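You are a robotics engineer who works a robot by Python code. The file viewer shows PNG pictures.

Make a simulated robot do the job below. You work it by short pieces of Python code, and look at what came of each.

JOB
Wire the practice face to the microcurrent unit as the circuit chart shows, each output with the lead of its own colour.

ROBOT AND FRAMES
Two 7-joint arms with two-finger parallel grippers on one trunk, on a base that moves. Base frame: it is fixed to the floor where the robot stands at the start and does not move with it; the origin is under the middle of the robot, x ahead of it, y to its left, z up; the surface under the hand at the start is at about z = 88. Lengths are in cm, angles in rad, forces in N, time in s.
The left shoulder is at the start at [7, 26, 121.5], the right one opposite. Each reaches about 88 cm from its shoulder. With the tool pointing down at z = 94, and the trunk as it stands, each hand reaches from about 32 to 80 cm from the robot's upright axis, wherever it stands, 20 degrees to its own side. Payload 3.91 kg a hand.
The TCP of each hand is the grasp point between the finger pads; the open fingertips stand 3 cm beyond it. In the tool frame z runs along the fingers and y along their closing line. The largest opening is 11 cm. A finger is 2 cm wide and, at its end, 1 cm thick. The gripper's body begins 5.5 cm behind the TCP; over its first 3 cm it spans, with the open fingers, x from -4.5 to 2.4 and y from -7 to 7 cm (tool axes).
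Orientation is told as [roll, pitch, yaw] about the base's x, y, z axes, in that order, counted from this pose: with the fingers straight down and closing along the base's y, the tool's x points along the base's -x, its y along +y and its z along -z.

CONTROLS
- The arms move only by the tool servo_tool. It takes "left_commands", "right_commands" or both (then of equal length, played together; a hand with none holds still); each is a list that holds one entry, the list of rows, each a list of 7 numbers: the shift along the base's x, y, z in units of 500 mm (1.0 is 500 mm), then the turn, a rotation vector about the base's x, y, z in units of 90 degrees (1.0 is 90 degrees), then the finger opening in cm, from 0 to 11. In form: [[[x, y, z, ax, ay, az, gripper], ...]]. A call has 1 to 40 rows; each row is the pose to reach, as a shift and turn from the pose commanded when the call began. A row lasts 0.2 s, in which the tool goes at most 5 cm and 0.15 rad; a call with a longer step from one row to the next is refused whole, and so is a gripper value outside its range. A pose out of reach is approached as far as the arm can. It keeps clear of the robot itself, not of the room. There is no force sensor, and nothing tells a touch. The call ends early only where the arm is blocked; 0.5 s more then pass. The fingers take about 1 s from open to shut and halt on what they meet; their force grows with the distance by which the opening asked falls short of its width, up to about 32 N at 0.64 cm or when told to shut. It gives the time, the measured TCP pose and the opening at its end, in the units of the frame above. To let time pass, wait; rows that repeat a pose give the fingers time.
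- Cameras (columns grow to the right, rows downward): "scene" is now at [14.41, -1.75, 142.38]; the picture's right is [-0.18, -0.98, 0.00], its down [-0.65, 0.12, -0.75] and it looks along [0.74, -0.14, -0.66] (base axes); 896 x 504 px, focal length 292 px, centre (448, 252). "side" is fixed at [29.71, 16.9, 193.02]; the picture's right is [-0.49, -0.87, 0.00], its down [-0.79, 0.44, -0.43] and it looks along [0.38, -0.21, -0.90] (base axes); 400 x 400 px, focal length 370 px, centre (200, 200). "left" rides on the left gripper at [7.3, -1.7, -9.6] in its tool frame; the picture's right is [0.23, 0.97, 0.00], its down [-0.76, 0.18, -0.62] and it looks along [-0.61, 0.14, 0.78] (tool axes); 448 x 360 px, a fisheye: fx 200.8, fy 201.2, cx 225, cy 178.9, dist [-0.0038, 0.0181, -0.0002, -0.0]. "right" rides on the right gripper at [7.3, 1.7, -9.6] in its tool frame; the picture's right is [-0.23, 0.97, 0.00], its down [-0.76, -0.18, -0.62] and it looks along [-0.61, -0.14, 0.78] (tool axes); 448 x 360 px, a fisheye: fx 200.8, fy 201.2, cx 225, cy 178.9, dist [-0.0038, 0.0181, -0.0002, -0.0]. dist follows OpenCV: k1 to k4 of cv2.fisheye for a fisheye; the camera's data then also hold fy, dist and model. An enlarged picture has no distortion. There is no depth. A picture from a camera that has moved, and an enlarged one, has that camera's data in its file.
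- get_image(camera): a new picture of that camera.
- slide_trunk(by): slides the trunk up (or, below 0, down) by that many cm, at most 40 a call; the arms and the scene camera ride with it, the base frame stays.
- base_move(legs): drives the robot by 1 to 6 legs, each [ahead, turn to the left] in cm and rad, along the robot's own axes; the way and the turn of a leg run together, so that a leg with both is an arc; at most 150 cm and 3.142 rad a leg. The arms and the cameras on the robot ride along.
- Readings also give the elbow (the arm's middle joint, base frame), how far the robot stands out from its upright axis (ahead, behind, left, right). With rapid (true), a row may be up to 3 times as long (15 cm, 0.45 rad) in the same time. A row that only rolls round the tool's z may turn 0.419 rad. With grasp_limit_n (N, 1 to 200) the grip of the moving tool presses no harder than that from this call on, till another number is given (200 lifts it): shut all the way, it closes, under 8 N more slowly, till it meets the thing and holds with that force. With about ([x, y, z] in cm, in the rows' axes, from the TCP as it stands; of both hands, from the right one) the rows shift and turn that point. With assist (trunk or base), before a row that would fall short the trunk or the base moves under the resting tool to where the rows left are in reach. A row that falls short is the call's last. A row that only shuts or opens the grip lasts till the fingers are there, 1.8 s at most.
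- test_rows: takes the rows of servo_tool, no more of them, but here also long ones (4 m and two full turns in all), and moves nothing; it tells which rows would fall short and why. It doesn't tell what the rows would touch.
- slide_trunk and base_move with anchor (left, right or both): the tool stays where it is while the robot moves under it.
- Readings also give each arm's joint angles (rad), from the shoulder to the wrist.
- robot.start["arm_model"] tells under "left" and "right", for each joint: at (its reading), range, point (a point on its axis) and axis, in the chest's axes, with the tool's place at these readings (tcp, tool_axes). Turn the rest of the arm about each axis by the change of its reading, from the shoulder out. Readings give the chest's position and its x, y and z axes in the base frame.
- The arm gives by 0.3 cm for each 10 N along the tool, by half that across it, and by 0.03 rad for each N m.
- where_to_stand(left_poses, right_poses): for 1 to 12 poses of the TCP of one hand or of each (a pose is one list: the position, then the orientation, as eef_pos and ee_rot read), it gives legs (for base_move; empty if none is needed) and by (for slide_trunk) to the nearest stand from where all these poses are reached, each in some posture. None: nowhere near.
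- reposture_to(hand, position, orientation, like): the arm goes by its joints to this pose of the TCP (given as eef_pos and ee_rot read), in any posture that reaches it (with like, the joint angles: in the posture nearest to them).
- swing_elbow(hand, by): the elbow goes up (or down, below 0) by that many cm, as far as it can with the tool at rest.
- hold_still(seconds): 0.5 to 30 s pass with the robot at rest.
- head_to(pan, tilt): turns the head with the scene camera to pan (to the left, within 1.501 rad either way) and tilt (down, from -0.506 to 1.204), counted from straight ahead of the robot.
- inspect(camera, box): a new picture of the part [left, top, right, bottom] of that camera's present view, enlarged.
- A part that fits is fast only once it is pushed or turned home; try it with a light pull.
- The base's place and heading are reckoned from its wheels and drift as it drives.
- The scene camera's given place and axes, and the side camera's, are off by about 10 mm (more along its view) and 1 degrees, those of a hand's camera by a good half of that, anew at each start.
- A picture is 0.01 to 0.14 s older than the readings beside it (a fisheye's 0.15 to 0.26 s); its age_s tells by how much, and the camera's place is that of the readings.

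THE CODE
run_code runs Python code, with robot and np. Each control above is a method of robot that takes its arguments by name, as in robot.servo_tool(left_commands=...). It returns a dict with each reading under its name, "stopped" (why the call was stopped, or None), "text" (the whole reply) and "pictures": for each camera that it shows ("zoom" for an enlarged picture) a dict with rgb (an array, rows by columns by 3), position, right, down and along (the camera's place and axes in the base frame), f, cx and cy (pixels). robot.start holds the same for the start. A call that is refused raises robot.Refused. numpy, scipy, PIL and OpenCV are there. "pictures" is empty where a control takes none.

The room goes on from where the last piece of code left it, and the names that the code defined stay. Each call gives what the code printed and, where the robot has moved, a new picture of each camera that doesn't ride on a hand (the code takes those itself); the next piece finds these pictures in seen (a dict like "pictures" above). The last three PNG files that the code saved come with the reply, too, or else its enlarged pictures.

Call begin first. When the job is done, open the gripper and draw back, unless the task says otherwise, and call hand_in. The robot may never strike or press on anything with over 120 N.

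Request:
begin()

```text
The code runs in /workdir/runs/start0.
time_s: 0.0
left_eef_pos: [37.12, 10.99, 120.9]
left_ee_rot: [-0.002, -0.001, 0.002]
left_gripper_width: 11.02
left_joint angles: [2.278, 0.34, -1.485, 2.124, -1.459, 0.731, -2.855]
left_elbow: [34.69, 36.03, 145.29]
right_eef_pos: [53.06, -35.69, 124.44]
right_ee_rot: [-0.001, 0.0, 0.0]
right_gripper_width: 11.0
right_joint angles: [2.519, 0.489, -2.393, 1.443, -1.459, 0.822, 2.22]
right_elbow: [28.77, -41.84, 148.28]
trunk travel left (down, up): [-72.5, 21.5]
robot x, y, heading: [-0.03, -0.39, -0.0]
stands out: [58.5, 28.4, 42.0, 50.3]
chest position: [0.05, -0.01, 121.51]
chest axes: [[1.0, 0.0, -0.0002], [0.0, 1.0, 0.0001], [0.0002, -0.0001, 1.0]]
head pan, tilt: [-0.183, 0.721]
at 0 s; pictures: scene, side
```

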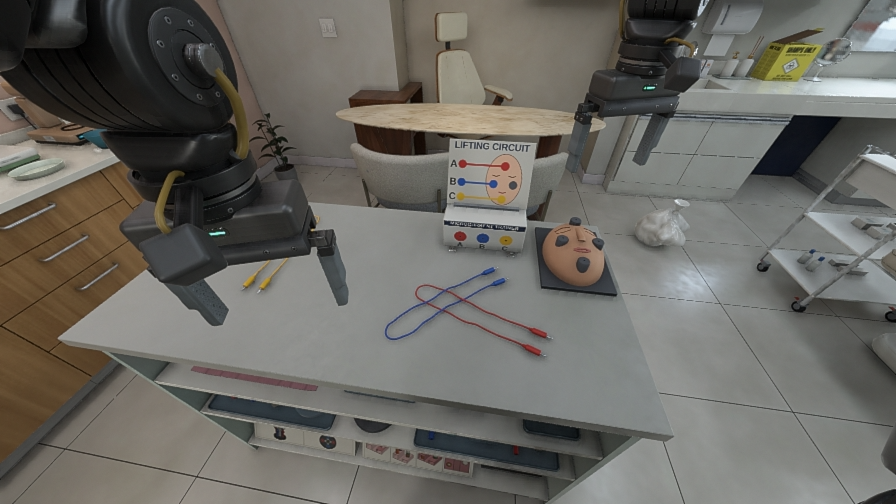

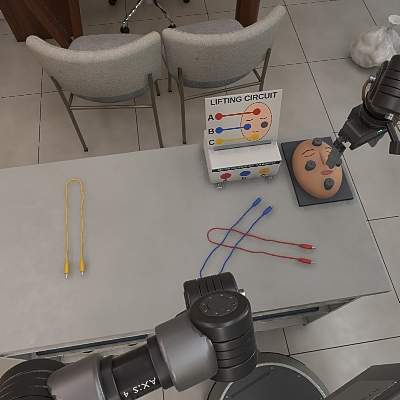

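```python
from PIL import Image
import cv2
def save(p,name):
    Image.fromarray(np.asarray(p['rgb']).astype(np.uint8)).save(name)
r=robot.inspect(camera='scene',box=[425,130,565,270]); save(r['pictures']['zoom'],'z1.png'); print({k:v for k,v in r['pictures']['zoom'].items() if k!='rgb'}, r['pictures']['zoom']['rgb'].shape)
r=robot.inspect(camera='scene',box=[520,205,630,305]); save(r['pictures']['zoom'],'z2.png')
r=robot.inspect(camera='scene',box=[370,250,570,370]); save(r['pictures']['zoom'],'z3.png')
print(robot.start.keys()); print(robot.start['arm_model'])
```

```text
{'position': array([ 14.41,  -1.75, 142.38]), 'right': array([-0.1816, -0.9834,  0.    ]), 'down': array([-0.6495,  0.12  , -0.7508]), 'along': array([ 0.7383, -0.1363, -0.6605]), 'f': 1051.6, 'cx': 278.8, 'cy': 439.2, 'age_s': 0.025} (504, 896, 3)
dict_keys(['stopped', 'text', 'time_s', 'left_eef_pos', 'left_ee_rot', 'left_gripper_width', 'left_joint angles', 'left_elbow', 'right_eef_pos', 'right_ee_rot', 'right_gripper_width', 'right_joint angles', 'right_elbow', 'trunk travel left (down, up)', 'robot x, y, heading', 'stands out', 'chest position', 'chest axes', 'head pan, tilt', 'pictures', 'arm_model'])
{'left': {'at': [2.27748, 0.34104, -1.48545, 2.12389, -1.45997, 0.73164, -2.85606], 'range': [[-1.15192, 2.96706], [-0.40143, 2.56563], [-2.56563, 2.56563], [0.03491, 2.51327], [-1.46608, 1.46608], [-2.00713, 2.00713], [-3.00197, 3.00197]], 'point': [[6.98, 18.79, 0.01], [6.98, 26.02, 0.01], [15.11, 29.82, 6.95], [34.71, 35.77, 24.04], [32.1, 12.5, 24.2], [37.07, 11.05, 18.44], [37.08, 11.05, 12.94]], 'axis': [[0.0, -1.0, 0.0001], [-0.6495, 0.0001, 0.7604], [-0.7166, -0.3344, -0.6121], [0.6688, -0.0803, -0.7391], [-0.7138, 0.2087, -0.6686], [0.2806, 0.9598, -0.0001], [-0.0006, 0.0002, 1.0]], 'slides':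 [False, False, False, False, False, False, False], 'tcp': [37.08, 11.04, -0.56], 'tool_axes': [[-1.0, -0.0011, -0.0006], [-0.0011, 1.0, -0.0002], [0.0006, -0.0002, -1.0]]}, 'right': {'at': [2.51886, 0.48852, -2.3932, 1.44304, -1.45997, 0.82257, 2.21971], 'range': [[-1.15192, 2.96706], [-0.40143, 2.56563], [-2.56563, 2.56563], [0.03491, 2.51327], [-1.46608, 1.46608], [-2.00713, 2.00713], [-3.00197, 3.00197]], 'point': [[6.98, -18.77, 0.01], [6.98, -26.01, 0.01], [12.83, -31.33, 8.15], [28.89, -41.9, 26.64], [49.67, -31.13, 27.17], [53.11, -35.66, 21.89], [53.11, -35.66, 16.39]], 'axis': [[0.0, -1.0, 0.0001], [0.8124, 0.0, -0.5831], [0.5149, -0.4692, 0.7174], [-0.3523, 0.6471, 0.6761], [0.4111, -0.542, 0.733], [0.7966, 0.6045, 0.0002], [0.0002, 0.0, -1.0]], 'slides': [False, False, False, False, False, False, False], 'tcp': [53.11, -35.66, 2.89], 'tool_axes': [[-1.0, -0.0002, -0.0002], [-0.0002, 1.0, 0.0], [0.0002, 0.0, -1.0]]}}
at 0 s; pictures: z1.png, z2.png, z3.png
```

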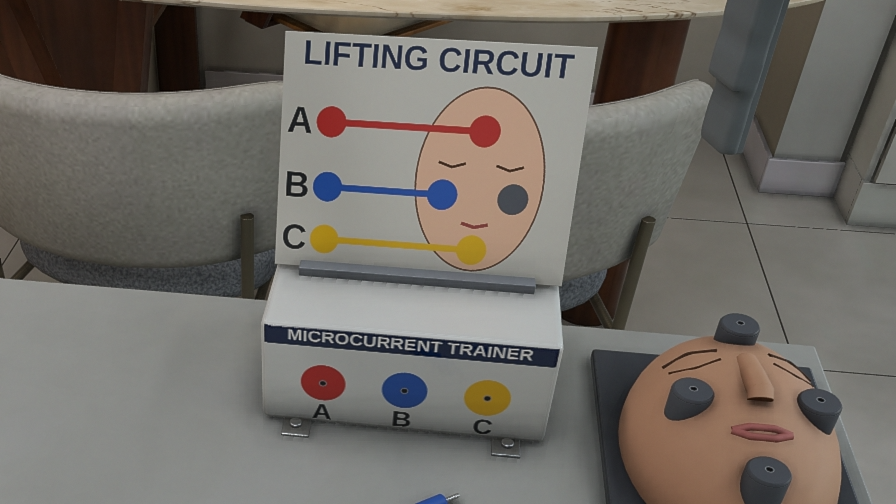

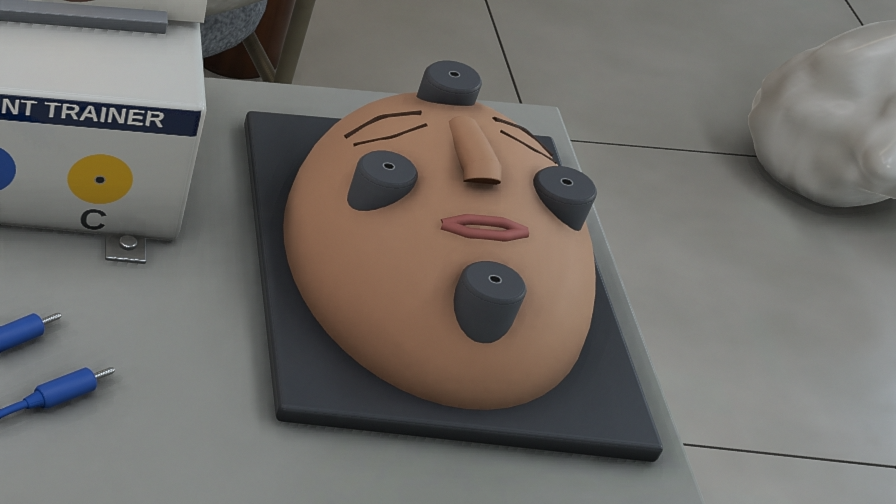

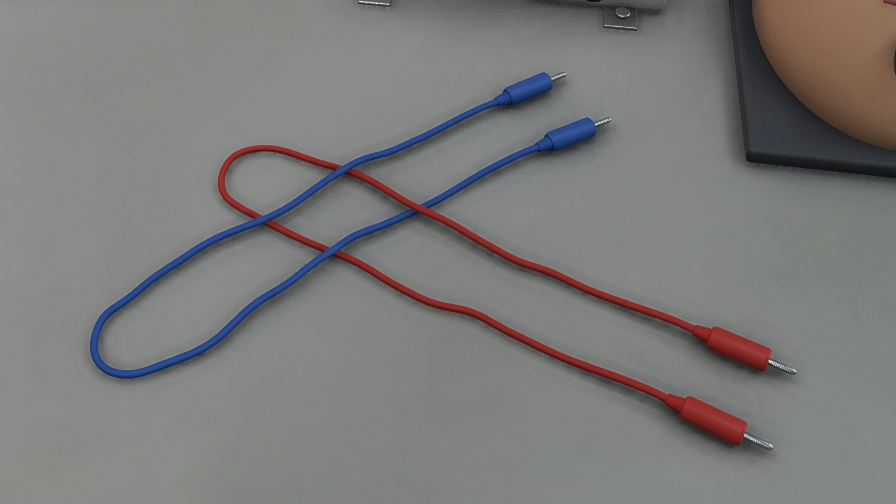

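```python
r=robot.inspect(camera='scene',box=[410,278,480,318]); save(r['pictures']['zoom'],'z1.png')
r=robot.inspect(camera='side',box=[190,80,370,260]); zs=r['pictures']['zoom']; save(zs,'z2.png')
r=robot.inspect(camera='side',box=[20,170,140,290]); zy=r['pictures']['zoom']; save(zy,'z3.png')
for z in (zs,zy): print({k:v for k,v in z.items() if k!='rgb'}, z['rgb'].shape)
```

```text
{'position': array([ 29.71,  16.9 , 193.02]), 'right': array([-0.4861, -0.8739,  0.    ]), 'down': array([-0.7869,  0.4377, -0.435 ]), 'along': array([ 0.3801, -0.2114, -0.9004]), 'f': 821.9, 'cx': 22.2, 'cy': 266.7, 'age_s': 0.116} (400, 400, 3)
{'position': array([ 29.71,  16.9 , 193.02]), 'right': array([-0.4861, -0.8739,  0.    ]), 'down': array([-0.7869,  0.4377, -0.435 ]), 'along': array([ 0.3801, -0.2114, -0.9004]), 'f': 1232.8, 'cx': 600.0, 'cy': 100.0, 'age_s': 0.116} (400, 400, 3)
at 0 s; pictures: z1.png, z2.png, z3.png
```

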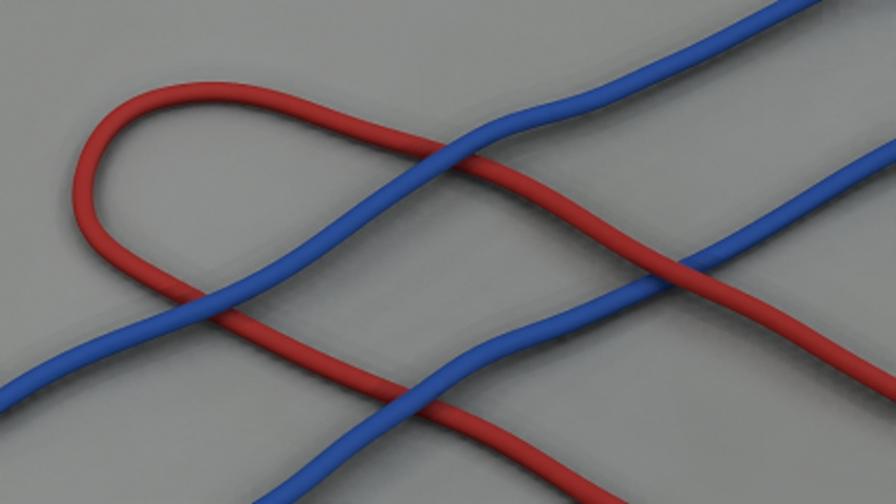

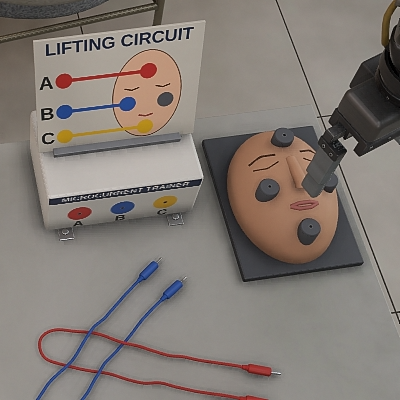

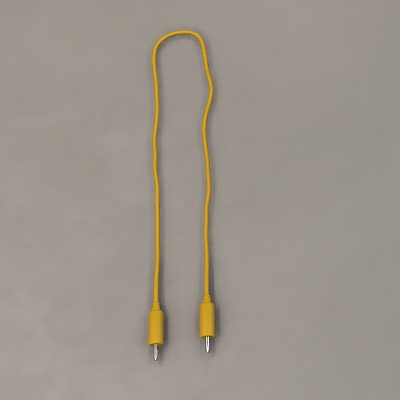

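```python
from scipy.spatial.transform import Rotation as Rot
np.set_printoptions(precision=2,suppress=True,linewidth=150)
def ray(p,u,v):
    if 'dist' in p and p.get('dist') is not None and len(p['dist']):
        K=np.array([[p['f'],0,p['cx']],[0,p.get('fy',p['f']),p['cy']],[0,0,1.]])
        x,y=cv2.fisheye.undistortPoints(np.array([[[u,v]]],float),K,np.array(p['dist'],float))[0,0]
    else:
        x=(u-p['cx'])/p['f']; y=(v-p['cy'])/p['f']
    d=x*np.array(p['right'])+y*np.array(p['down'])+np.array(p['along'])
    return np.array(p['position'],float),d/np.linalg.norm(d)
def onz(p,u,v,z):
    o,d=ray(p,u,v); return o+d*(z-o[2])/d[2]
def tri(*rays):
    A=np.zeros((3,3));b=np.zeros(3)
    for o,d in rays:
        M=np.eye(3)-np.outer(d,d);A+=M;b+=M@o
    x=np.linalg.solve(A,b)
    return x,np.array([np.linalg.norm(np.cross(x-o,d)) for o,d in rays])
def proj(p,X):
    X=np.array(X,float)-np.array(p['position'])
    c=np.array([X@p['right'],X@p['down'],X@p['along']])
    if 'dist' in p and p.get('dist') is not None and len(p['dist']):
        r=np.hypot(c[0],c[1]);th=np.arctan2(r,c[2]);k=p['dist']
        td=th*(1+k[0]*th**2+k[1]*th**4+k[2]*th**6+k[3]*th**8)
        return np.array([p['cx']+p['f']*td*c[0]/r,p['cy']+p.get('fy',p['f'])*td*c[1]/r])
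    return np.array([p['cx']+p['f']*c[0]/c[2],p['cy']+p['f']*c[1]/c[2]])
S=robot.start['pictures']['scene'];D=robot.start['pictures']['side']
z1=dict(S); z1.update(f=1051.6,cx=278.8,cy=439.2)
pts={'A':((322,383),(79,213)),'B':((404,390),(123,208)),'C':((487,398),(165,202)),'fore':((740,324),(283,134)),'Lcheek':((694,388),(267,186)),'chin':((769,469),(310,227)),'screwL':((296,422),(68,231)),'screwR':((507,443),(176,217)),'chartTL':((286,31),(34,39)),'chartTR':((597,47),(205,21))}
for k,(a,b) in pts.items(): print(k,*tri(ray(z1,*a),ray(zs,*b)))
for k,a in {'b1':(488,271),'b2':(499,282),'r1':(538,333),'r2':(532,349),'y1':(249,282),'y2':(264,284),'tblNR':(672,436),'tblNL':(60,338),'tblFR':(604,228),'bloop':(388,335),'rloop':(418,288)}.items(): print(k,onz(S,*a,88.5))
for k,a in {'y1':(156,327),'y2':(207,320),'y1tip':(155,361),'y2tip':(207,353),'yl':(180,32)}.items(): print(k,onz(zy,*a,88.5))
for k,a in {'b1':(149,270),'b2':(173,289),'r1':(258,370)}.items(): print(k,onz(zs,*a,88.5))
```

```text
A [ 74.99 -16.77  93.52] [0.58 0.58]
B [ 72.6  -22.42  93.86] [0.54 0.54]
C [ 70.66 -28.15  93.75] [0.48 0.48]
fore [ 69.99 -46.41  98.41] [0.39 0.39]
Lcheek [ 64.5  -40.06  97.66] [0.24 0.24]
chin [ 56.9  -41.67  96.8 ] [0.32 0.32]
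screwL [ 74.62 -14.86  90.37] [0.71 0.71]
screwR [ 69.25 -29.72  90.31] [0.49 0.49]
chartTL [ 88.65 -16.74 114.99] [0.82 0.82]
chartTR [ 80.95 -36.7  115.19] [0.53 0.53]
b1 [ 65.39 -21.74  88.5 ]
b2 [ 61.15 -23.35  88.5 ]
r1 [ 45.56 -26.93  88.5 ]
r2 [ 42.27 -24.21  88.5 ]
y1 [72.5  38.13 88.5 ]
y2 [71.1  34.25 88.5 ]
tblNR [ 23.44 -40.48  88.5 ]
tblNL [62.59 71.92 88.5 ]
tblFR [ 76.92 -62.16  88.5 ]
bloop [50.85  4.4  88.5 ]
rloop [62.84 -3.22 88.5 ]
y1 [73.45 36.51 88.5 ]
y2 [71.88 32.43 88.5 ]
y1tip [70.67 37.62 88.5 ]
y2tip [69.16 33.48 88.5 ]
yl [99.97 24.32 88.5 ]
b1 [ 64.69 -23.01  88.5 ]
b2 [ 60.6  -24.33  88.5 ]
r1 [ 45.22 -27.65  88.5 ]
at 0 s; pictures: none, as the robot has not moved
```

```python
rl=robot.get_image(camera='left'); rr=robot.get_image(camera='right')
pl=rl['pictures']['left'];pr=rr['pictures']['right']
save(pl,'z1.png');save(pr,'z2.png')
print({k:v for k,v in pr.items() if k!='rgb'}); print(rr['text']); print(repr(rr['right_eef_pos']),repr(rr['right_ee_rot']))
r=robot.inspect(camera='scene',box=[550,60,710,180]); save(r['pictures']['zoom'],'z3.png')
```

```text
{'position': array([ 45.89, -34.03, 133.85]), 'right': array([0.23, 0.97, 0.  ]), 'down': array([ 0.76, -0.18,  0.62]), 'along': array([ 0.61, -0.14, -0.78]), 'f': 200.8, 'cx': 225.0, 'cy': 178.9, 'fy': 201.2, 'dist': array([-0.  ,  0.02, -0.  , -0.  ]), 'model': 'fisheye', 'age_s': 0.255}
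taken
Traceback (most recent call last):
  File "code4", line 4, in <module>
    print({k:v for k,v in pr.items() if k!='rgb'}); print(rr['text']); print(repr(rr['right_eef_pos']),repr(rr['right_ee_rot']))
                                                                                  ~~^^^^^^^^^^^^^^^^^
KeyError: 'right_eef_pos'
at 0 s; pictures: z1.png, z2.png
```

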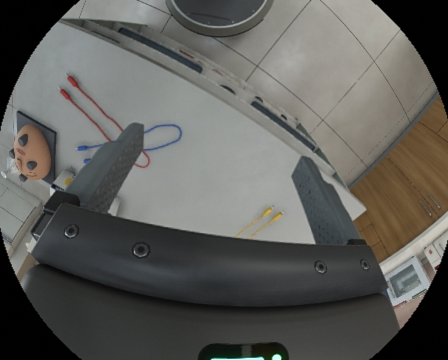

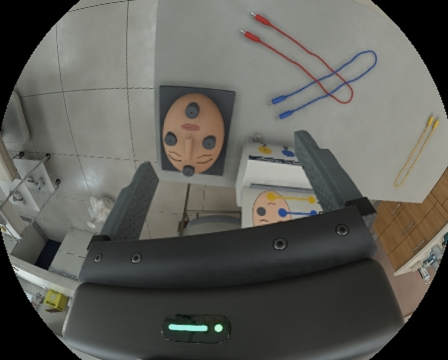

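```python
R0=np.diag([-1.,1,-1])
def Rof(rpy): return Rot.from_euler('xyz',rpy).as_matrix()@R0
def rpyof(R): return Rot.from_matrix(R@R0).as_euler('xyz')
ST={}
def upd(r):
    ST.update({k:v for k,v in r.items() if k!='pictures'}); return r
def pose(h): return np.array(ST[h+'_eef_pos'],float),Rof(ST[h+'_ee_rot'])
def show():
    for h in('left','right'): print(h,np.array(ST[h+'_eef_pos']),np.round(ST[h+'_ee_rot'],3).tolist(),ST[h+'_gripper_width'],'q',np.array(ST[h+'_joint angles']),'elbow',np.array(ST[h+'_elbow']))
    print('t',ST['time_s'],'chest',ST['chest position'],'stopped',ST['stopped'])
r=upd(robot.base_move(legs=[[0,-0.35]])); print(r['text'])
r=upd(robot.head_to(pan=0.0,tilt=0.72))
print(repr(r['right_eef_pos']),repr(r['right_ee_rot']))
```

```text
time_s: 1.7
left_eef_pos: [38.75, -2.13, 120.9]
left_ee_rot: [-0.001, -0.001, -0.347]
left_gripper_width: 11.02
left_joint angles: [2.276, 0.342, -1.487, 2.124, -1.461, 0.731, -2.857]
left_elbow: [44.95, 21.45, 145.58]
right_eef_pos: [37.92, -51.41, 124.48]
right_ee_rot: [-0.001, 0.001, -0.346]
right_gripper_width: 11.0
right_joint angles: [2.519, 0.487, -2.391, 1.44, -1.461, 0.824, 2.218]
right_elbow: [13.07, -49.06, 147.81]
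trunk travel left (down, up): [-72.5, 21.5]
robot x, y, heading: [-0.24, 0.2, -0.352]
stands out: [58.6, 28.4, 42.2, 50.0]
chest position: [0.11, 0.02, 121.44]
chest axes: [[0.94, -0.3413, -0.0004], [0.3413, 0.94, -0.0012], [0.0008, 0.001, 1.0]]
head pan, tilt: [-0.183, 0.721]
[37.96, -51.67, 124.52] [0.0, 0.001, -0.346]
at 3 s; pictures: scene, side
```

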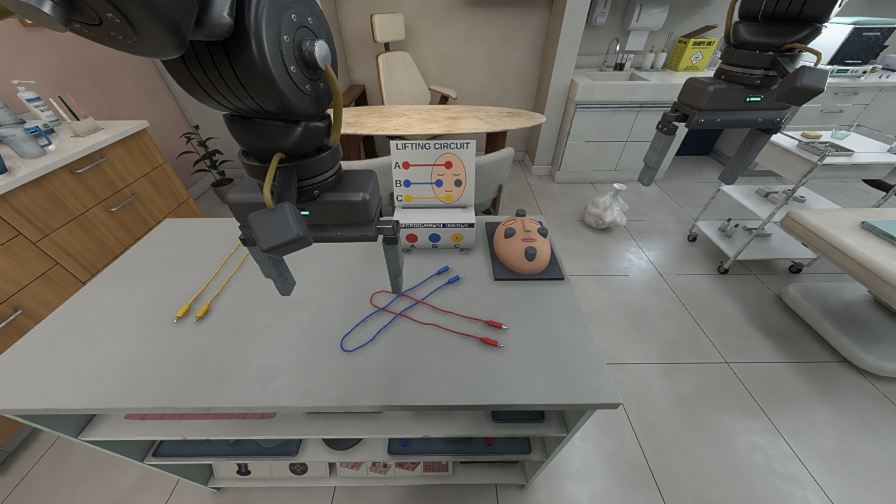

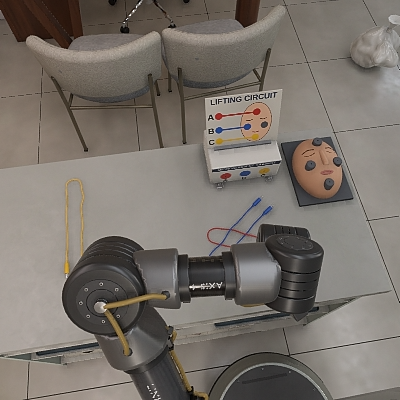

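```python
import pickle,time
TH=-0.35
W=Rot.from_euler('z',TH).as_matrix()   # table frame -> base frame
def toT(p):
    q=dict(p)
    for k in('position','right','down','along'): q[k]=W.T@np.array(p[k],float)
    return q
def pose(h): return W.T@np.array(ST[h+'_eef_pos'],float),W.T@Rof(ST[h+'_ee_rot'])
def ori(yaw=0,tilt=0,roll=0):
    # yaw: heading of tool -x (deg, table frame); tilt>0: fingers lean toward that heading
    return Rot.from_euler('xyz',[roll,-tilt,yaw],degrees=True).as_matrix()@R0
def angs(R):
    r,p,y=Rot.from_matrix(R@R0).as_euler('xyz',degrees=True); return np.array([y,-p,r])
CMD={};GR={'left':11.,'right':11.}
def sync(h): CMD[h]=pose(h)
sync('left');sync('right')
def show(hs=('left','right')):
    for h in hs:
        p,R=pose(h);print(h,p,angs(R),'w',ST[h+'_gripper_width'],'err',p-CMD[h][0],np.degrees(Rot.from_matrix(R@CMD[h][1].T).as_rotvec()),'q',np.array(ST[h+'_joint angles']),'elb',W.T@np.array(ST[h+'_elbow']))
    print('t',ST['time_s'],'chest z',ST['chest position'][2],'stopped',ST['stopped'])
def path(h,wps,step=3.0,astep=0.13):
    p0,Ra=CMD[h];out=[];g0=GR[h]
    for w in wps:
        p1=p0 if w[0] is None else np.array(w[0],float);Rb=Ra if w[1] is None else w[1]
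        g1=w[2] if len(w)>2 and w[2] is not None else g0
        rv=Rot.from_matrix(Rb@Ra.T).as_rotvec()
        n=int(max(1,np.ceil(np.linalg.norm(p1-p0)/step),np.ceil(np.linalg.norm(rv)/astep)))
        for i in range(1,n+1): out.append((p0+(p1-p0)*i/n,Rot.from_rotvec(rv*i/n).as_matrix()@Ra,g1))
        p0,Ra,g0=p1,Rb,g1
    return out
def rows(h,seq):
    p0,Ra=CMD[h]
    return [[*map(float,W@(p-p0)/50),*map(float,W@Rot.from_matrix(R@Ra.T).as_rotvec()/(np.pi/2)),float(g)] for p,R,g in seq]
def test(h,wps):
    r=robot.test_rows(**{h+'_commands':[rows(h,path(h,wps,8,0.3))[:40]]}); print(r['text']); return r
def run(h,seq,**kw):
    while seq:
        s,seq=seq[:40],seq[40:]
        r=upd(robot.servo_tool(**{h+'_commands':[rows(h,s)]},**kw))
        CMD[h]=(s[-1][0],s[-1][1]);GR[h]=s[-1][2]
        if r['stopped'] or np.linalg.norm(pose(h)[0]-CMD[h][0])>1.0:
            print('!!',r['text']); show([h]); sync(h); raise RuntimeError('stopped/short')
    return r
def go(h,p=None,R=None,g=None,step=3.0,astep=0.13,**kw): return run(h,path(h,[(p,R,g)],step,astep),**kw)
def gow(h,wps,step=3.0,astep=0.13,**kw): return run(h,path(h,wps,step,astep),**kw)
PICS={}
def pic(cam,name=None,box=None):
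    r=robot.get_image(camera=cam) if box is None else robot.inspect(camera=cam,box=[int(round(b)) for b in box])
    p=toT(r['pictures'][cam if box is None else 'zoom']); p['cam']=cam
    if cam in('left','right'): p['tool']=pose(cam); p['cmd']=CMD[cam]
    if name: PICS[name]=p; save(p,name+'.png')
    return p
show()
test('left',[([45,28,118],ori(0,0))])
test('right',[([58,-15,112],ori(0,20))])
```

```text
left [ 37.12  11.07 120.9 ] [0.17 0.06 0.06] w 11.02 err [0. 0. 0.] [0. 0. 0.] q [ 2.28  0.34 -1.49  2.12 -1.46  0.73 -2.86] elb [ 34.87  35.56 145.58]
right [ 53.38 -35.52 124.52] [ 0.23 -0.06 -0.  ] w 11.0 err [0. 0. 0.] [0. 0. 0.] q [ 2.52  0.49 -2.39  1.44 -1.46  0.82  2.22] elb [ 28.99 -41.93 148.21]
t 2.8 chest z 121.5 stopped None
left hand would fall short: row 2, 3 (row 2: joint 3, 7 at its end (1 is at the shoulder); short by 3.6 cm and 0.0 rad; another posture of the arm reaches the last pose; with assist the robot looks for a place from which the rows are in reach)
every row is in reach
at 3 s; pictures: scene, side
```

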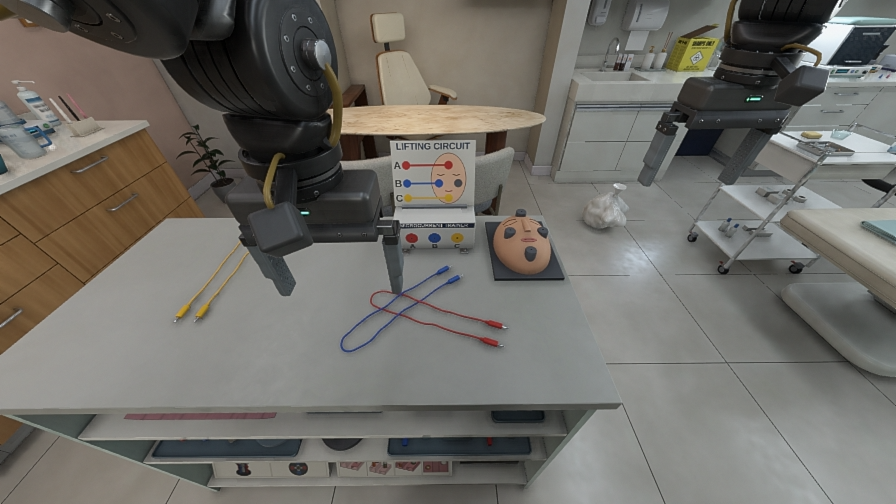

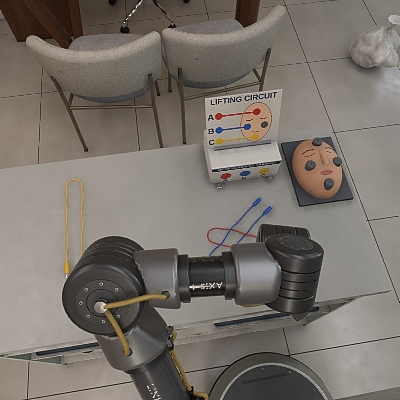

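```python
from scipy.optimize import least_squares
AM=robot.start['arm_model']
def chest(): return W.T@np.array(ST['chest position'],float), W.T@np.array(ST['chest axes'],float).T
def fk(h,q,ch=None,full=False):
    m=AM[h];R=np.eye(3);t=np.zeros(3);P=[]
    for i in range(7):
        a=np.array(m['axis'][i]);a=a/np.linalg.norm(a);c=np.array(m['point'][i])
        P.append(R@c+t)
        Ri=Rot.from_rotvec(a*(q[i]-m['at'][i])).as_matrix()
        t=R@(c-Ri@c)+t;R=R@Ri
    cp,cR=ch or chest()
    p=cp+cR@(R@np.array(m['tcp'])+t);Rt=cR@R@np.array(m['tool_axes']).T
    return (p,Rt,[cp+cR@x for x in P]) if full else (p,Rt)
def ik(h,p,R,q0,ch=None,mar=0.05,wreg=0.02):
    rg=np.array(AM[h]['range']);lo=rg[:,0]+mar;hi=rg[:,1]-mar;q0=np.clip(q0,lo+1e-4,hi-1e-4);ch=ch or chest()
    def f(q):
        a,b=fk(h,q,ch);return np.r_[a-p,20*Rot.from_matrix(b@R.T).as_rotvec(),wreg*(q-q0)]
    s=least_squares(f,q0,bounds=(lo,hi),max_nfev=60);return s.x,np.linalg.norm(s.fun[:6])
def iks(h,p,R,n=14,ch=None,mar=0.1):
    rg=np.array(AM[h]['range']);rs=np.random.RandomState(0);out=[]
    for i in range(n):
        q,e=ik(h,np.array(p,float),R,rs.uniform(rg[:,0],rg[:,1]),ch,mar)
        if e<0.1: out.append(q)
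    for q in sorted(out,key=lambda q:(np.sign(q[2]),q[6])): print('  ',q,'elb',fk(h,q,ch,True)[2][3])
    return out
for h in('left','right'): print(fk(h,ST[h+'_joint angles'])[0],pose(h)[0])
t=time.time()
for nm,p,R in [('unit',[72,4,96],ori(0,20)),('pick red',[51,-10,91],ori(-107,20)),('pick blue',[68,-2,91],ori(-42,20)),('face side',[81.7,-22,101],ori(-90,-70)),('face front',[66,-19.7,100],ori(-180,-70))]:
    print(nm); iks('right',p,R)
print(time.time()-t)
```

```text
[ 37.09  11.16 120.86] [ 37.12  11.07 120.9 ]
[ 53.22 -35.54 124.46] [ 53.38 -35.52 124.52]
unit
pick red
   [ 1.76 -0.08 -2.14  1.44 -1.37  0.34 -1.42] elb [ 44.18 -20.41 127.  ]
   [ 1.76 -0.08 -2.14  1.44 -1.37  0.34 -1.42] elb [ 44.18 -20.41 127.  ]
pick blue
   [ 1.   -0.3  -0.74  0.81  0.73 -1.75  0.69] elb [ 38.13 -12.73 104.25]
   [ 0.97 -0.26 -0.68  0.91  0.4  -1.77  0.97] elb [ 38.09 -14.33 103.07]
   [ 0.96 -0.25 -0.61  0.94  0.12 -1.78  1.2 ] elb [ 38.1  -14.96 102.69]
   [ 1.17 -0.26 -0.43  0.56 -1.11 -1.6   2.28] elb [ 41.4  -14.79 109.93]
   [ 1.36 -0.3  -0.81  0.26 -1.26 -1.15  2.52] elb [ 42.15 -12.56 116.29]
face side
face front
   [ 0.54  0.33 -0.67  1.93  0.51 -1.16 -2.9 ] elb [ 27.77 -36.5   91.48]
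   [ 0.54  0.33 -0.67  1.93  0.51 -1.16 -2.9 ] elb [ 27.77 -36.5   91.48]
   [ 0.77  0.57 -1.03  1.94  0.38 -1.21 -2.38] elb [ 31.31 -44.15  98.62]
   [ 0.85  0.62 -1.14  1.94  0.32 -1.23 -2.22] elb [ 32.3  -45.57 100.99]
   [ 0.88  0.63 -1.18  1.94  0.29 -1.23 -2.16] elb [ 32.69 -46.05 101.96]
   [ 0.89  0.64 -1.19  1.94  0.28 -1.23 -2.14] elb [ 32.82 -46.19 102.26]
   [ 1.11  0.7  -1.45  1.95  0.1  -1.24 -1.76] elb [ 35.05 -47.86 108.07]
   [ 1.2   0.7  -1.54  1.95  0.03 -1.25 -1.62] elb [ 35.85 -48.04 110.26]
   [ 1.88  0.37 -2.42  1.94 -0.5  -1.17 -0.32] elb [ 42.07 -37.87 130.12]
   [ 0.38 -0.3  -0.01  1.94  0.43 -1.04  2.55] elb [ 23.42 -14.71  89.19]
   [ 0.41  0.   -0.31  1.93  0.51 -1.09  2.9 ] elb [ 24.71 -25.09  87.92]
   [ 0.41  0.   -0.31  1.93  0.51 -1.09  2.9 ] elb [ 24.71 -25.09  87.92]
8.410620212554932
at 3 s; pictures: none, as the robot has not moved
```

```python
s=pic('scene','s0'); d=pic('side','d0')
print(s['position'],s['along'])
for k,a,z in [('edge L',(100,410),88),('edge R',(615,404),88),('floor L',(215,489),0),('floor R',(527,486),0),('far R',(542,216),88),('farL',(165,219),88)]: print(k,onz(s,*a,z))
z=pic('scene','z1',[60,380,640,504])
z=pic('side','z2',[150,250,400,400])
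l=pic('left','z3')
```

```text
[ 14.58   0.05 142.38] [ 0.75  0.   -0.66]
edge L [34.49 60.83 88.  ]
edge R [ 35.71 -29.48  88.  ]
floor L [38.46 89.54  0.  ]
floor R [ 39.66 -30.42   0.  ]
far R [ 94.33 -30.57  88.  ]
farL [92.32 91.74 88.  ]
at 3 s; pictures: z1.png, z2.png, z3.png
```

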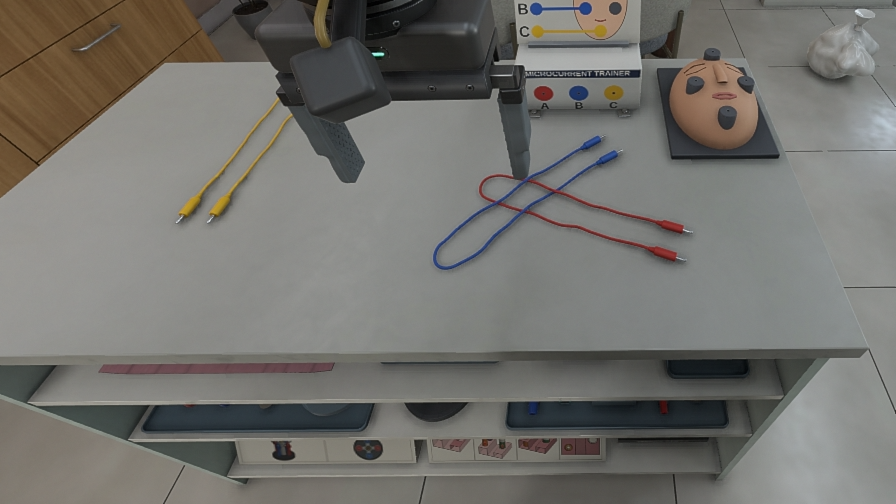

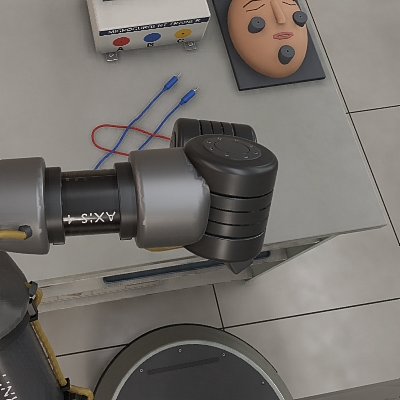

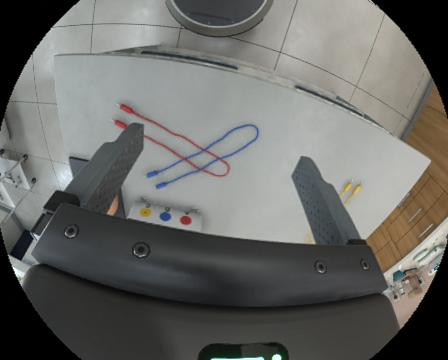

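```python
def rod(a,t):
    K=np.array([[0,-a[2],a[1]],[a[2],0,-a[0]],[-a[1],a[0],0]]);return np.eye(3)+np.sin(t)*K+(1-np.cos(t))*K@K
for h in AM:
    AM[h]['A']=np.array(AM[h]['axis']);AM[h]['A']/=np.linalg.norm(AM[h]['A'],axis=1)[:,None];AM[h]['P']=np.array(AM[h]['point'])
def fkj(h,q,ch):
    m=AM[h];R=ch[1].copy();t=ch[0].copy();P=[];A=[]
    for i in range(7):
        a=m['A'][i];c=m['P'][i];P.append(R@c+t);A.append(R@a)
        Ri=rod(a,q[i]-m['at'][i]);t=R@(c-Ri@c)+t;R=R@Ri
    p=R@m['tcp']+t;Rt=R@np.array(m['tool_axes']).T;P=np.array(P);A=np.array(A)
    return p,Rt,np.vstack([np.cross(A,p-P).T,20*A.T]),P
def ik(h,p,R,q0,ch=None,mar=0.05,it=60,cen=0.1):
    rg=np.array(AM[h]['range']);lo=rg[:,0]+mar;hi=rg[:,1]-mar;q=np.clip(np.array(q0,float),lo,hi);ch=ch or chest();mid=rg.mean(1);hw=(hi-lo)/2
    for k in range(it):
        a,b,J,P=fkj(h,q,ch);e=np.r_[p-a,20*Rot.from_matrix(R@b.T).as_rotvec()]
        free=np.ones(7)
        for _ in range(3):
            Jf=J*free;Ji=Jf.T@np.linalg.inv(Jf@Jf.T+0.5*np.eye(6))
            g=-cen*((q-mid)/hw)**5*free*(k<it-8)
            dq=Ji@e+g-Ji@(Jf@g)
            bad=((q<=lo+1e-6)&(dq<0))|((q>=hi-1e-6)&(dq>0))
            if not bad.any():break
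            free[bad]=0
        dq*=min(1,0.4/(np.abs(dq).max()+1e-9));q=np.clip(q+dq,lo,hi)
    return q,np.linalg.norm(e)
def iks(h,p,R,n=12,ch=None,mar=0.05,pr=True):
    rg=np.array(AM[h]['range']);rs=np.random.RandomState(0);out=[];ch=ch or chest()
    for i in range(n):
        q,e=ik(h,np.array(p,float),R,rs.uniform(rg[:,0],rg[:,1]),ch,mar)
        if e<0.1 and all(np.abs(q-o).max()>0.4 for o in out): out.append(q)
    if pr:
        for q in sorted(out,key=lambda q:-fkj(h,q,ch)[3][3][2]): print('  ',q,'elb',fkj(h,q,ch)[3][3],'margin %.2f'%np.minimum(q-rg[:,0],rg[:,1]-q).min())
    return out
for b in[(7,7,10,121.5),(7,7,0,121.5)]:
  ch=(np.array([b[0],b[1],b[3]],float),Rot.from_euler('z',b[2],degrees=True).as_matrix());print('=====',b)
  for nm,p,R in [('unit A',[73,10,96],ori(0,20)),('unit C',[73,-2,96],ori(0,20)),('pick red',[51,-10,91],ori(-107,20)),('pick blue',[68,-2,91],ori(-42,20)),('face side',[81.7,-22,101],ori(-90,-70)),('face diag',[80,-22,101],ori(-130,-70)),('face front',[66,-19.7,100],ori(-180,-70))]:
    print(nm); iks('right',p,R,ch=ch)
```

```text
===== (7, 7, 10, 121.5)
unit A
   [ 1.65  0.1  -1.73  1.22 -1.36 -0.21  2.86] elb [ 55.85 -11.7  123.9 ] margin 0.11
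   [ 0.82 -0.1  -0.5   1.44  0.25 -1.94  0.42] elb [46.29 -7.14 97.89] margin 0.07
unit C
   [ 1.69  0.41 -1.8   1.53 -1.3  -0.22  2.86] elb [ 55.69 -23.44 125.22] margin 0.14
pick red
   [ 1.85  0.32 -2.22  2.1  -1.25  0.16 -1.01] elb [ 55.33 -20.51 129.73] margin 0.22
pick blue
   [ 1.79  0.18 -2.2   1.58 -1.21 -0.05 -2.43] elb [ 55.72 -15.19 128.11] margin 0.25
face side
   [ 1.4   0.68 -1.92  0.41  0.05  1.58 -1.85] elb [ 52.27 -33.35 115.21] margin 0.38
   [ 1.33  0.4   1.13  0.22  0.37 -1.95  0.92] elb [ 54.02 -28.64 114.75] margin 0.06
   [ 1.27  0.41  1.42  0.22 -0.37 -1.95  1.59] elb [ 53.12 -29.56 112.14] margin 0.05
face diag
   [ 0.92  1.1  -0.92  1.46 -0.49  0.29 -2.  ] elb [ 40.39 -46.61 111.29] margin 0.97
   [ 0.74  0.98 -0.5   1.42 -0.78  0.2  -2.17] elb [ 40.51 -44.62 106.96] margin 0.69
face front
   [ 1.89 -0.35  2.52  2.33  0.21 -1.49  0.53] elb [ 51.03  -0.14 130.34] margin 0.05
   [ 1.79  0.78 -2.3   2.34 -1.38 -1.48  0.36] elb [ 50.67 -36.93 125.79] margin 0.08
   [ 0.25  0.85 -0.62  2.33  0.68 -1.22 -2.71] elb [ 31.93 -42.68  96.62] margin 0.18
   [ 0.08  0.41  0.03  2.33 -0.13 -1.22 -2.6 ] elb [ 26.78 -31.5   87.27] margin 0.18
   [ 0.16  0.08  0.41  2.33 -0.74 -1.22 -2.51] elb [ 27.96 -20.19  84.87] margin 0.18
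===== (7, 7, 0, 121.5)
unit A
   [ 0.94 -0.31 -0.68  1.11  0.74 -1.81  0.  ] elb [ 44.09  -5.68 102.6 ] margin 0.09
   [ 0.9  -0.34 -0.3   1.15 -0.52 -1.81  0.94] elb [ 43.5   -5.66 101.72] margin 0.07
   [ 0.88 -0.31 -0.47  1.2  -0.02 -1.8   0.57] elb [ 43.28  -6.25 101.01] margin 0.09
unit C
   [ 1.64  0.15 -1.72  1.25 -1.3  -0.2   2.67] elb [ 51.78 -21.77 123.72] margin 0.17
   [ 0.8  -0.12 -0.42  1.45  0.25 -1.91  0.19] elb [ 42.83 -13.33  97.48] margin 0.09
   [ 0.78 -0.2  -0.19  1.44 -0.28 -1.92  0.52] elb [ 42.08 -11.06  97.25] margin 0.09
pick red
   [ 1.85  0.1  -2.2   1.91 -1.24  0.23 -1.15] elb [ 50.96 -20.34 130.04] margin 0.23
pick blue
   [ 1.77 -0.06 -2.19  1.33 -1.18  0.04 -2.58] elb [ 51.21 -14.06 127.09] margin 0.28
face side
face diag
   [ 1.29  0.86 -1.44  1.28 -0.31  0.38 -1.89] elb [ 40.14 -45.59 114.37] margin 1.11
   [ 1.27 -0.24  1.66  1.21 -0.77 -1.86  2.01] elb [ 49.74 -13.18 110.15] margin 0.15
   [ 1.2  -0.28  1.37  1.3   0.   -1.84  1.47] elb [ 48.95 -11.51 108.76] margin 0.12
   [ 1.02  0.74 -0.78  1.21 -0.79  0.24 -2.24] elb [ 40.12 -43.05 108.09] margin 0.67
face front
   [ 1.28  0.92 -1.87  2.19  0.58 -1.23 -1.94] elb [ 37.97 -47.27 113.29] margin 0.32
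   [ 0.81  0.89 -1.24  2.19  0.44 -1.22 -2.2 ] elb [ 33.61 -46.47 104.13] margin 0.32
   [ 0.46  0.69 -0.71  2.2   0.28 -1.2  -2.46] elb [ 29.51 -41.63  95.27] margin 0.32
   [ 0.29 -0.34  0.38  2.2  -0.32 -1.21  2.95] elb [26.95 -7.49 87.74] margin 0.05
at 3 s; pictures: none, as the robot has not moved
```

```python
r=upd(robot.base_move(legs=[[6,0]])); print(r['text']); upd(robot.hold_still(seconds=0.5)); sync('left');sync('right'); show()
for nm,p,R in [('unit A',[73,10,96],ori(0,20)),('unit C',[73,-2,96],ori(0,20)),('pick red',[51,-10,91],ori(-107,20)),('pick blue',[68,0,91],ori(-42,20)),('pick y',[56,58,91],ori(185,20)),('look',[60,10,108],ori(-20,20))]:
    print(nm); iks('left',p,R)
for nm,p,R in [('pick red',[51,-10,91],ori(-107,20)),('pick blue',[68,-2,91],ori(-42,20)),('face diag',[80,-22,101],ori(-125,-70)),('cheek',[72,-17,100],ori(-160,-70)),('chin',[66,-21,100],ori(-150,-70))]:
    print('R',nm); iks('right',p,R)
```

```text
time_s: 4.4
left_eef_pos: [44.57, -4.41, 120.8]
left_ee_rot: [0.0, 0.003, -0.347]
left_gripper_width: 11.02
left_joint angles: [2.276, 0.342, -1.487, 2.122, -1.461, 0.731, -2.859]
left_elbow: [50.47, 19.67, 145.56]
right_eef_pos: [43.83, -53.71, 124.17]
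right_ee_rot: [0.0, 0.004, -0.347]
right_gripper_width: 11.0
right_joint angles: [2.517, 0.485, -2.393, 1.438, -1.463, 0.826, 2.217]
right_elbow: [18.54, -51.25, 148.14]
trunk travel left (down, up): [-72.5, 21.5]
robot x, y, heading: [5.45, -1.89, -0.35]
stands out: [58.9, 28.4, 42.0, 50.2]
chest position: [5.78, -2.15, 121.46]
chest axes: [[0.94, -0.3411, -0.0024], [0.3411, 0.94, 0.0002], [0.0022, -0.001, 1.0]]
head pan, tilt: [0.0, 0.721]
left [ 43.23  11.06 120.78] [ 0.17 -0.11 -0.  ] w 11.02 err [0. 0. 0.] [0. 0. 0.] q [ 2.28  0.34 -1.49  2.12 -1.46  0.73 -2.86] elb [ 40.67  35.78 145.56]
right [ 59.35 -35.5  124.3 ] [ 0.17 -0.11 -0.  ] w 11.0 err [0. 0. 0.] [0. 0. 0.] q [ 2.52  0.49 -2.39  1.44 -1.46  0.82  2.22] elb [ 34.84 -41.81 148.2 ]
t 4.9 chest z 121.42 stopped None
unit A
   [ 1.64  0.16 -1.71  1.22 -1.3  -0.2   2.62] elb [ 50.85  29.2  123.4 ] margin 0.17
   [ 0.82 -0.11 -0.4   1.42  0.26 -1.9   0.16] elb [42.31 20.61 97.82] margin 0.11
   [ 0.8  -0.2  -0.13  1.41 -0.38 -1.9   0.56] elb [41.68 18.14 97.74] margin 0.10
unit C
   [ 0.95 -0.34 -0.19  1.06 -0.81 -1.79  1.15] elb [ 43.71  12.94 103.21] margin 0.06
   [ 0.96 -0.31 -0.65  1.08  0.74 -1.79 -0.03] elb [ 43.48  12.88 102.86] margin 0.10
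   [ 0.9  -0.3  -0.46  1.18  0.03 -1.79  0.51] elb [ 42.78  13.67 101.26] margin 0.10
pick red
pick blue
   [ 1.5   0.1  -1.64  1.28 -1.16 -0.19  1.97] elb [ 50.9   26.91 118.44] margin 0.31
   [ 0.72 -0.27 -0.49  1.37  0.78 -1.84 -0.9 ] elb [38.82 14.57 95.97] margin 0.13
   [ 0.65 -0.32 -0.27  1.44  0.14 -1.82 -0.46] elb [36.99 13.32 94.8 ] margin 0.08
pick y
   [1.73 0.36 2.25 0.97 1.13 0.85 0.3 ] elb [ 47.48  41.69 124.79] margin 0.32
   [ 1.71  0.69 -2.49  0.8  -1.42  0.7  -1.5 ] elb [ 43.44  48.72 123.16] margin 0.05
look
R pick red
   [ 1.84 -0.07 -2.18  1.74 -1.23  0.32 -1.14] elb [ 49.86 -20.75 129.6 ] margin 0.23
R pick blue
   [ 1.74 -0.26 -2.22  1.07 -1.2   0.16 -2.63] elb [ 48.89 -13.81 125.38] margin 0.14
R face diag
   [ 1.4   0.74 -1.66  1.26 -0.17  0.39 -1.78] elb [ 42.73 -49.24 116.1 ] margin 0.90
   [ 1.24 -0.35  1.51  1.23 -0.52 -1.8   1.85] elb [ 47.73 -15.83 109.47] margin 0.05
   [ 1.18 -0.28  1.02  1.13  0.97 -1.82  0.76] elb [ 48.11 -18.11 108.86] margin 0.12
   [ 1.07  0.63 -0.83  1.17 -0.8   0.22 -2.25] elb [ 42.17 -46.49 107.95] margin 0.66
R cheek
   [ 1.36  0.77 -1.74  1.93  0.01 -0.83 -1.57] elb [ 41.81 -49.99 114.61] margin 0.59
   [ 0.95  0.73 -1.13  1.92 -0.21 -0.84 -1.82] elb [ 38.4  -49.08 104.88] margin 0.59
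   [ 0.57  0.43 -0.44  1.91 -0.52 -0.9  -2.2 ] elb [ 34.24 -40.7   93.44] margin 0.60
R chin
   [ 0.88  0.95 -1.11  2.08 -0.25 -0.61 -1.81] elb [ 32.74 -55.24 107.09] margin 0.43
   [ 0.45  0.58 -0.25  2.07 -0.85 -0.67 -2.  ] elb [ 29.88 -45.97  93.77] margin 0.45
at 5 s; pictures: scene, side
```

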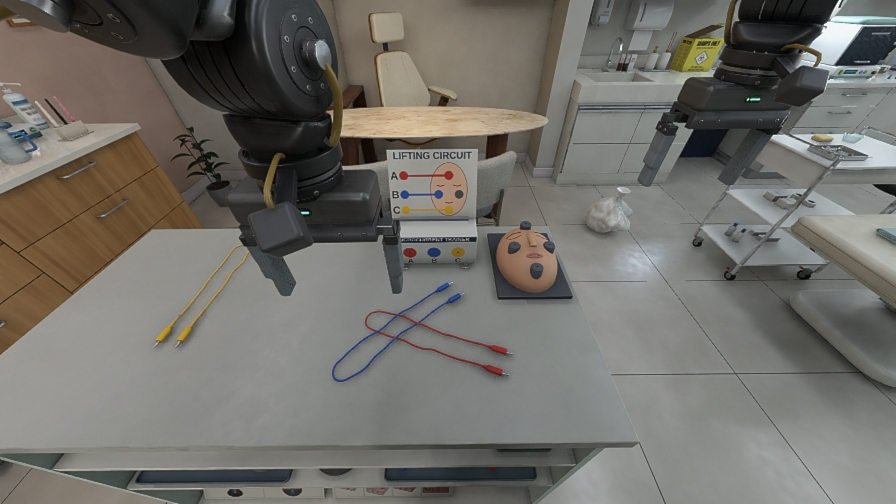

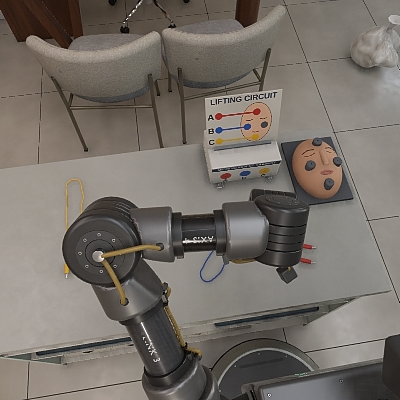

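```python
def best(h,p,R,ch,seeds):
    rg=np.array(AM[h]['range']);b=(-1,None)
    for s in seeds:
        for d7 in(0,-2,-4):
            q,e=ik(h,np.array(p,float),R,np.array(s)+[0,0,0,0,0,0,d7],ch,0.02,it=40)
            if e<0.1:
                m=np.minimum(q-rg[:,0],rg[:,1]-q).min()
                if m>b[0]: b=(m,q)
    return b
sd=[[1.6,.16,-1.7,1.2,-1.3,-.2,2.0]]
P=[('A',[73,10,96],ori(0,20)),('C',[73,-2,96],ori(0,20)),('C30',[73,-2,96],ori(0,30)),('red',[51,-10,91],ori(-107,20)),('blue',[68,0,91],ori(-42,20)),('y',[56,58,91],ori(185,20))]
for hd in(10,0,-10,-20):
  for z in(111,121.5,131):
    ch=(np.array([6,0,z],float),Rot.from_euler('z',hd,degrees=True).as_matrix())
    print(hd,z,'L',[(n,round(float(best('left',p,R,ch,sd)[0]),2)) for n,p,R in P],'R',[round(float(best('right',p,R,ch,sd)[0]),2) for n,p,R in P[:5]])
```

```text
10 111 L [('A', 0.12), ('C', -1.0), ('C30', -1.0), ('red', 0.16), ('blue', 0.23), ('y', -1.0)] R [0.05, 0.12, 0.02, 0.24, 0.24]
10 121.5 L [('A', 0.17), ('C', -1.0), ('C30', 0.04), ('red', 0.15), ('blue', 0.23), ('y', -1.0)] R [0.06, 0.12, 0.08, 0.23, 0.25]
10 131 L [('A', 0.25), ('C', -1.0), ('C30', 0.06), ('red', 0.13), ('blue', 0.18), ('y', -1.0)] R [0.18, 0.15, 0.16, 0.2, 0.29]
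0 111 L [('A', 0.15), ('C', 0.08), ('C30', 0.09), ('red', 0.38), ('blue', 0.3), ('y', -1.0)] R [-1.0, 0.11, 0.11, 0.25, 0.08]
0 121.5 L [('A', 0.16), ('C', 0.1), ('C30', 0.12), ('red', 0.37), ('blue', 0.33), ('y', 0.03)] R [-1.0, 0.12, 0.13, 0.22, 0.08]
0 131 L [('A', 0.21), ('C', 0.22), ('C30', 0.31), ('red', 0.36), ('blue', 0.42), ('y', 0.06)] R [0.02, 0.21, 0.26, 0.19, 0.15]
-10 111 L [('A', 0.15), ('C', 0.1), ('C30', 0.02), ('red', 0.41), ('blue', 0.29), ('y', -1.0)] R [-1.0, -1.0, 0.13, 0.14, -1.0]
-10 121.5 L [('A', 0.16), ('C', 0.1), ('C30', 0.09), ('red', 0.42), ('blue', 0.32), ('y', 0.02)] R [-1.0, 0.03, 0.16, 0.12, -1.0]
-10 131 L [('A', 0.19), ('C', 0.14), ('C30', 0.15), ('red', 0.44), ('blue', 0.41), ('y', 0.12)] R [-1.0, 0.05, 0.17, 0.11, -1.0]
-20 111 L [('A', 0.03), ('C', 0.02), ('C30', 0.02), ('red', 0.39), ('blue', 0.26), ('y', -1.0)] R [-1.0, -1.0, -1.0, -1.0, -1.0]
-20 121.5 L [('A', 0.06), ('C', 0.02), ('C30', 0.02), ('red', 0.4), ('blue', 0.31), ('y', -1.0)] R [-1.0, -1.0, -1.0, -1.0, -1.0]
-20 131 L [('A', 0.18), ('C', 0.12), ('C30', 0.08), ('red', 0.45), ('blue', 0.4), ('y', 0.1)] R [-1.0, -1.0, -1.0, -1.0, -1.0]
at 5 s; pictures: none, as the robot has not moved
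```

```python
upd(robot.slide_trunk(by=6)); sync('left');sync('right')
def repost(h,p,R,seed):
    q,e=ik(h,np.array(p,float),R,seed); print('like',q,e)
    r=upd(robot.reposture_to(hand=h,position=[float(x) for x in W@np.array(p,float)],orientation=[float(x) for x in rpyof(W@R)],like=[float(x) for x in q]))
    CMD[h]=(np.array(p,float),R); 
    o='left' if h=='right' else 'right'
    show()
repost('left',[56,22,116],ori(-45,10),[1.7,0.3,-2,1.5,-1.3,0.1,2.0])
```

```text
like [ 2.17  0.62 -1.95  2.   -1.2   0.33  2.18] 2.949720046312192e-14
left [ 56.01  21.94 115.97] [-45.15  10.08  -0.  ] w 11.02 err [ 0.01 -0.06 -0.03] [-0.06 -0.06 -0.15] q [ 2.15  0.63 -1.91  2.   -1.23  0.32  2.18] elb [ 40.67  46.13 143.88]
right [ 59.05 -35.46 130.37] [0.17 0.06 0.  ] w 11.0 err [-0.01  0.04  0.04] [0. 0. 0.] q [ 2.52  0.49 -2.39  1.44 -1.46  0.82  2.22] elb [ 34.92 -41.76 154.24]
t 12.2 chest z 127.59 stopped None
at 12 s; pictures: scene, side
```

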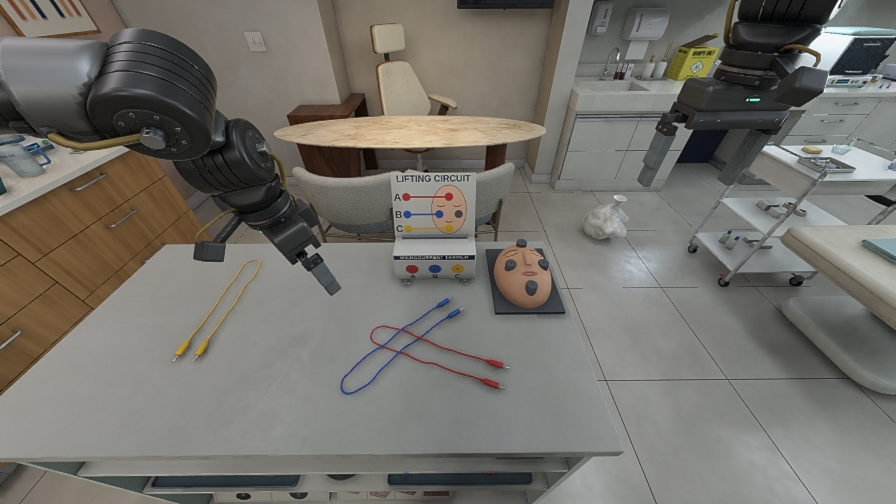

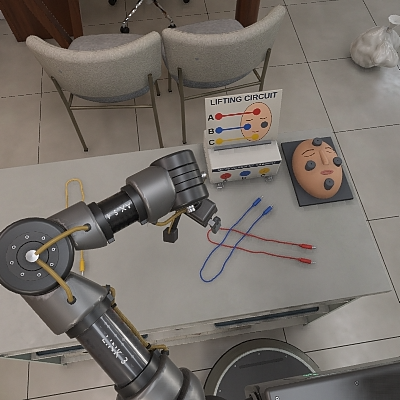

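```python
a=pic('scene','z1',[270,220,360,305])
go('left',g=1.2)
b=pic('scene','z2',[270,220,360,305])
c=pic('left','z3')
p,R=pose('left')
for nm,z,y in(('open',a,5.5),('shut',b,0.6)):
    print(nm,[ (t,proj(z,p+R@np.array(t)).round().tolist()) for t in [(0,y,0),(1,y,3),(-1,y,3),(1,-y,3),(-1,-y,3)]])
show()
repost('right',[55,-24,116],ori(-80,10),[1.84,0.2,-2.18,1.74,-1.23,0.32,-1.5])
```

```text
open [((0, 5.5, 0), [364.0, 129.0]), ((1, 5.5, 3), [383.0, 215.0]), ((-1, 5.5, 3), [441.0, 177.0]), ((1, -5.5, 3), [562.0, 409.0]), ((-1, -5.5, 3), [624.0, 362.0])]
shut [((0, 0.6, 0), [440.0, 208.0]), ((1, 0.6, 3), [458.0, 296.0]), ((-1, 0.6, 3), [517.0, 254.0]), ((1, -0.6, 3), [477.0, 317.0]), ((-1, -0.6, 3), [537.0, 274.0])]
left [ 55.96  21.98 116.06] [-45.15  10.08  -0.  ] w 1.18 err [-0.04 -0.02  0.06] [-0.06 -0.06 -0.15] q [ 2.15  0.63 -1.91  2.   -1.23  0.32  2.18] elb [ 40.59  45.97 144.06]
right [ 59.04 -35.47 130.37] [0.17 0.06 0.  ] w 11.0 err [-0.02  0.03  0.04] [0. 0. 0.] q [ 2.52  0.49 -2.39  1.44 -1.46  0.82  2.22] elb [ 34.92 -41.76 154.24]
t 13.3 chest z 127.59 stopped None
like [ 2.29  0.4  -2.17  1.95 -1.25  0.45 -1.92] 2.884321881922969e-14
left [ 55.95  22.   116.07] [-45.15  10.08  -0.  ] w 1.18 err [-0.05 -0.    0.07] [-0.06 -0.06 -0.15] q [ 2.15  0.63 -1.91  2.   -1.23  0.33  2.18] elb [ 40.42  46.23 144.18]
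right [ 54.85 -24.03 116.05] [-79.64  10.08   0.17] w 11.0 err [-0.15 -0.03  0.05] [-0.05 -0.18  0.39] q [ 2.32  0.39 -2.23  1.97 -1.19  0.46 -1.91] elb [ 40.27 -37.94 150.47]
t 18.2 chest z 127.49 stopped None
at 18 s; pictures: scene, side, z1.png, z2.png, z3.png
```

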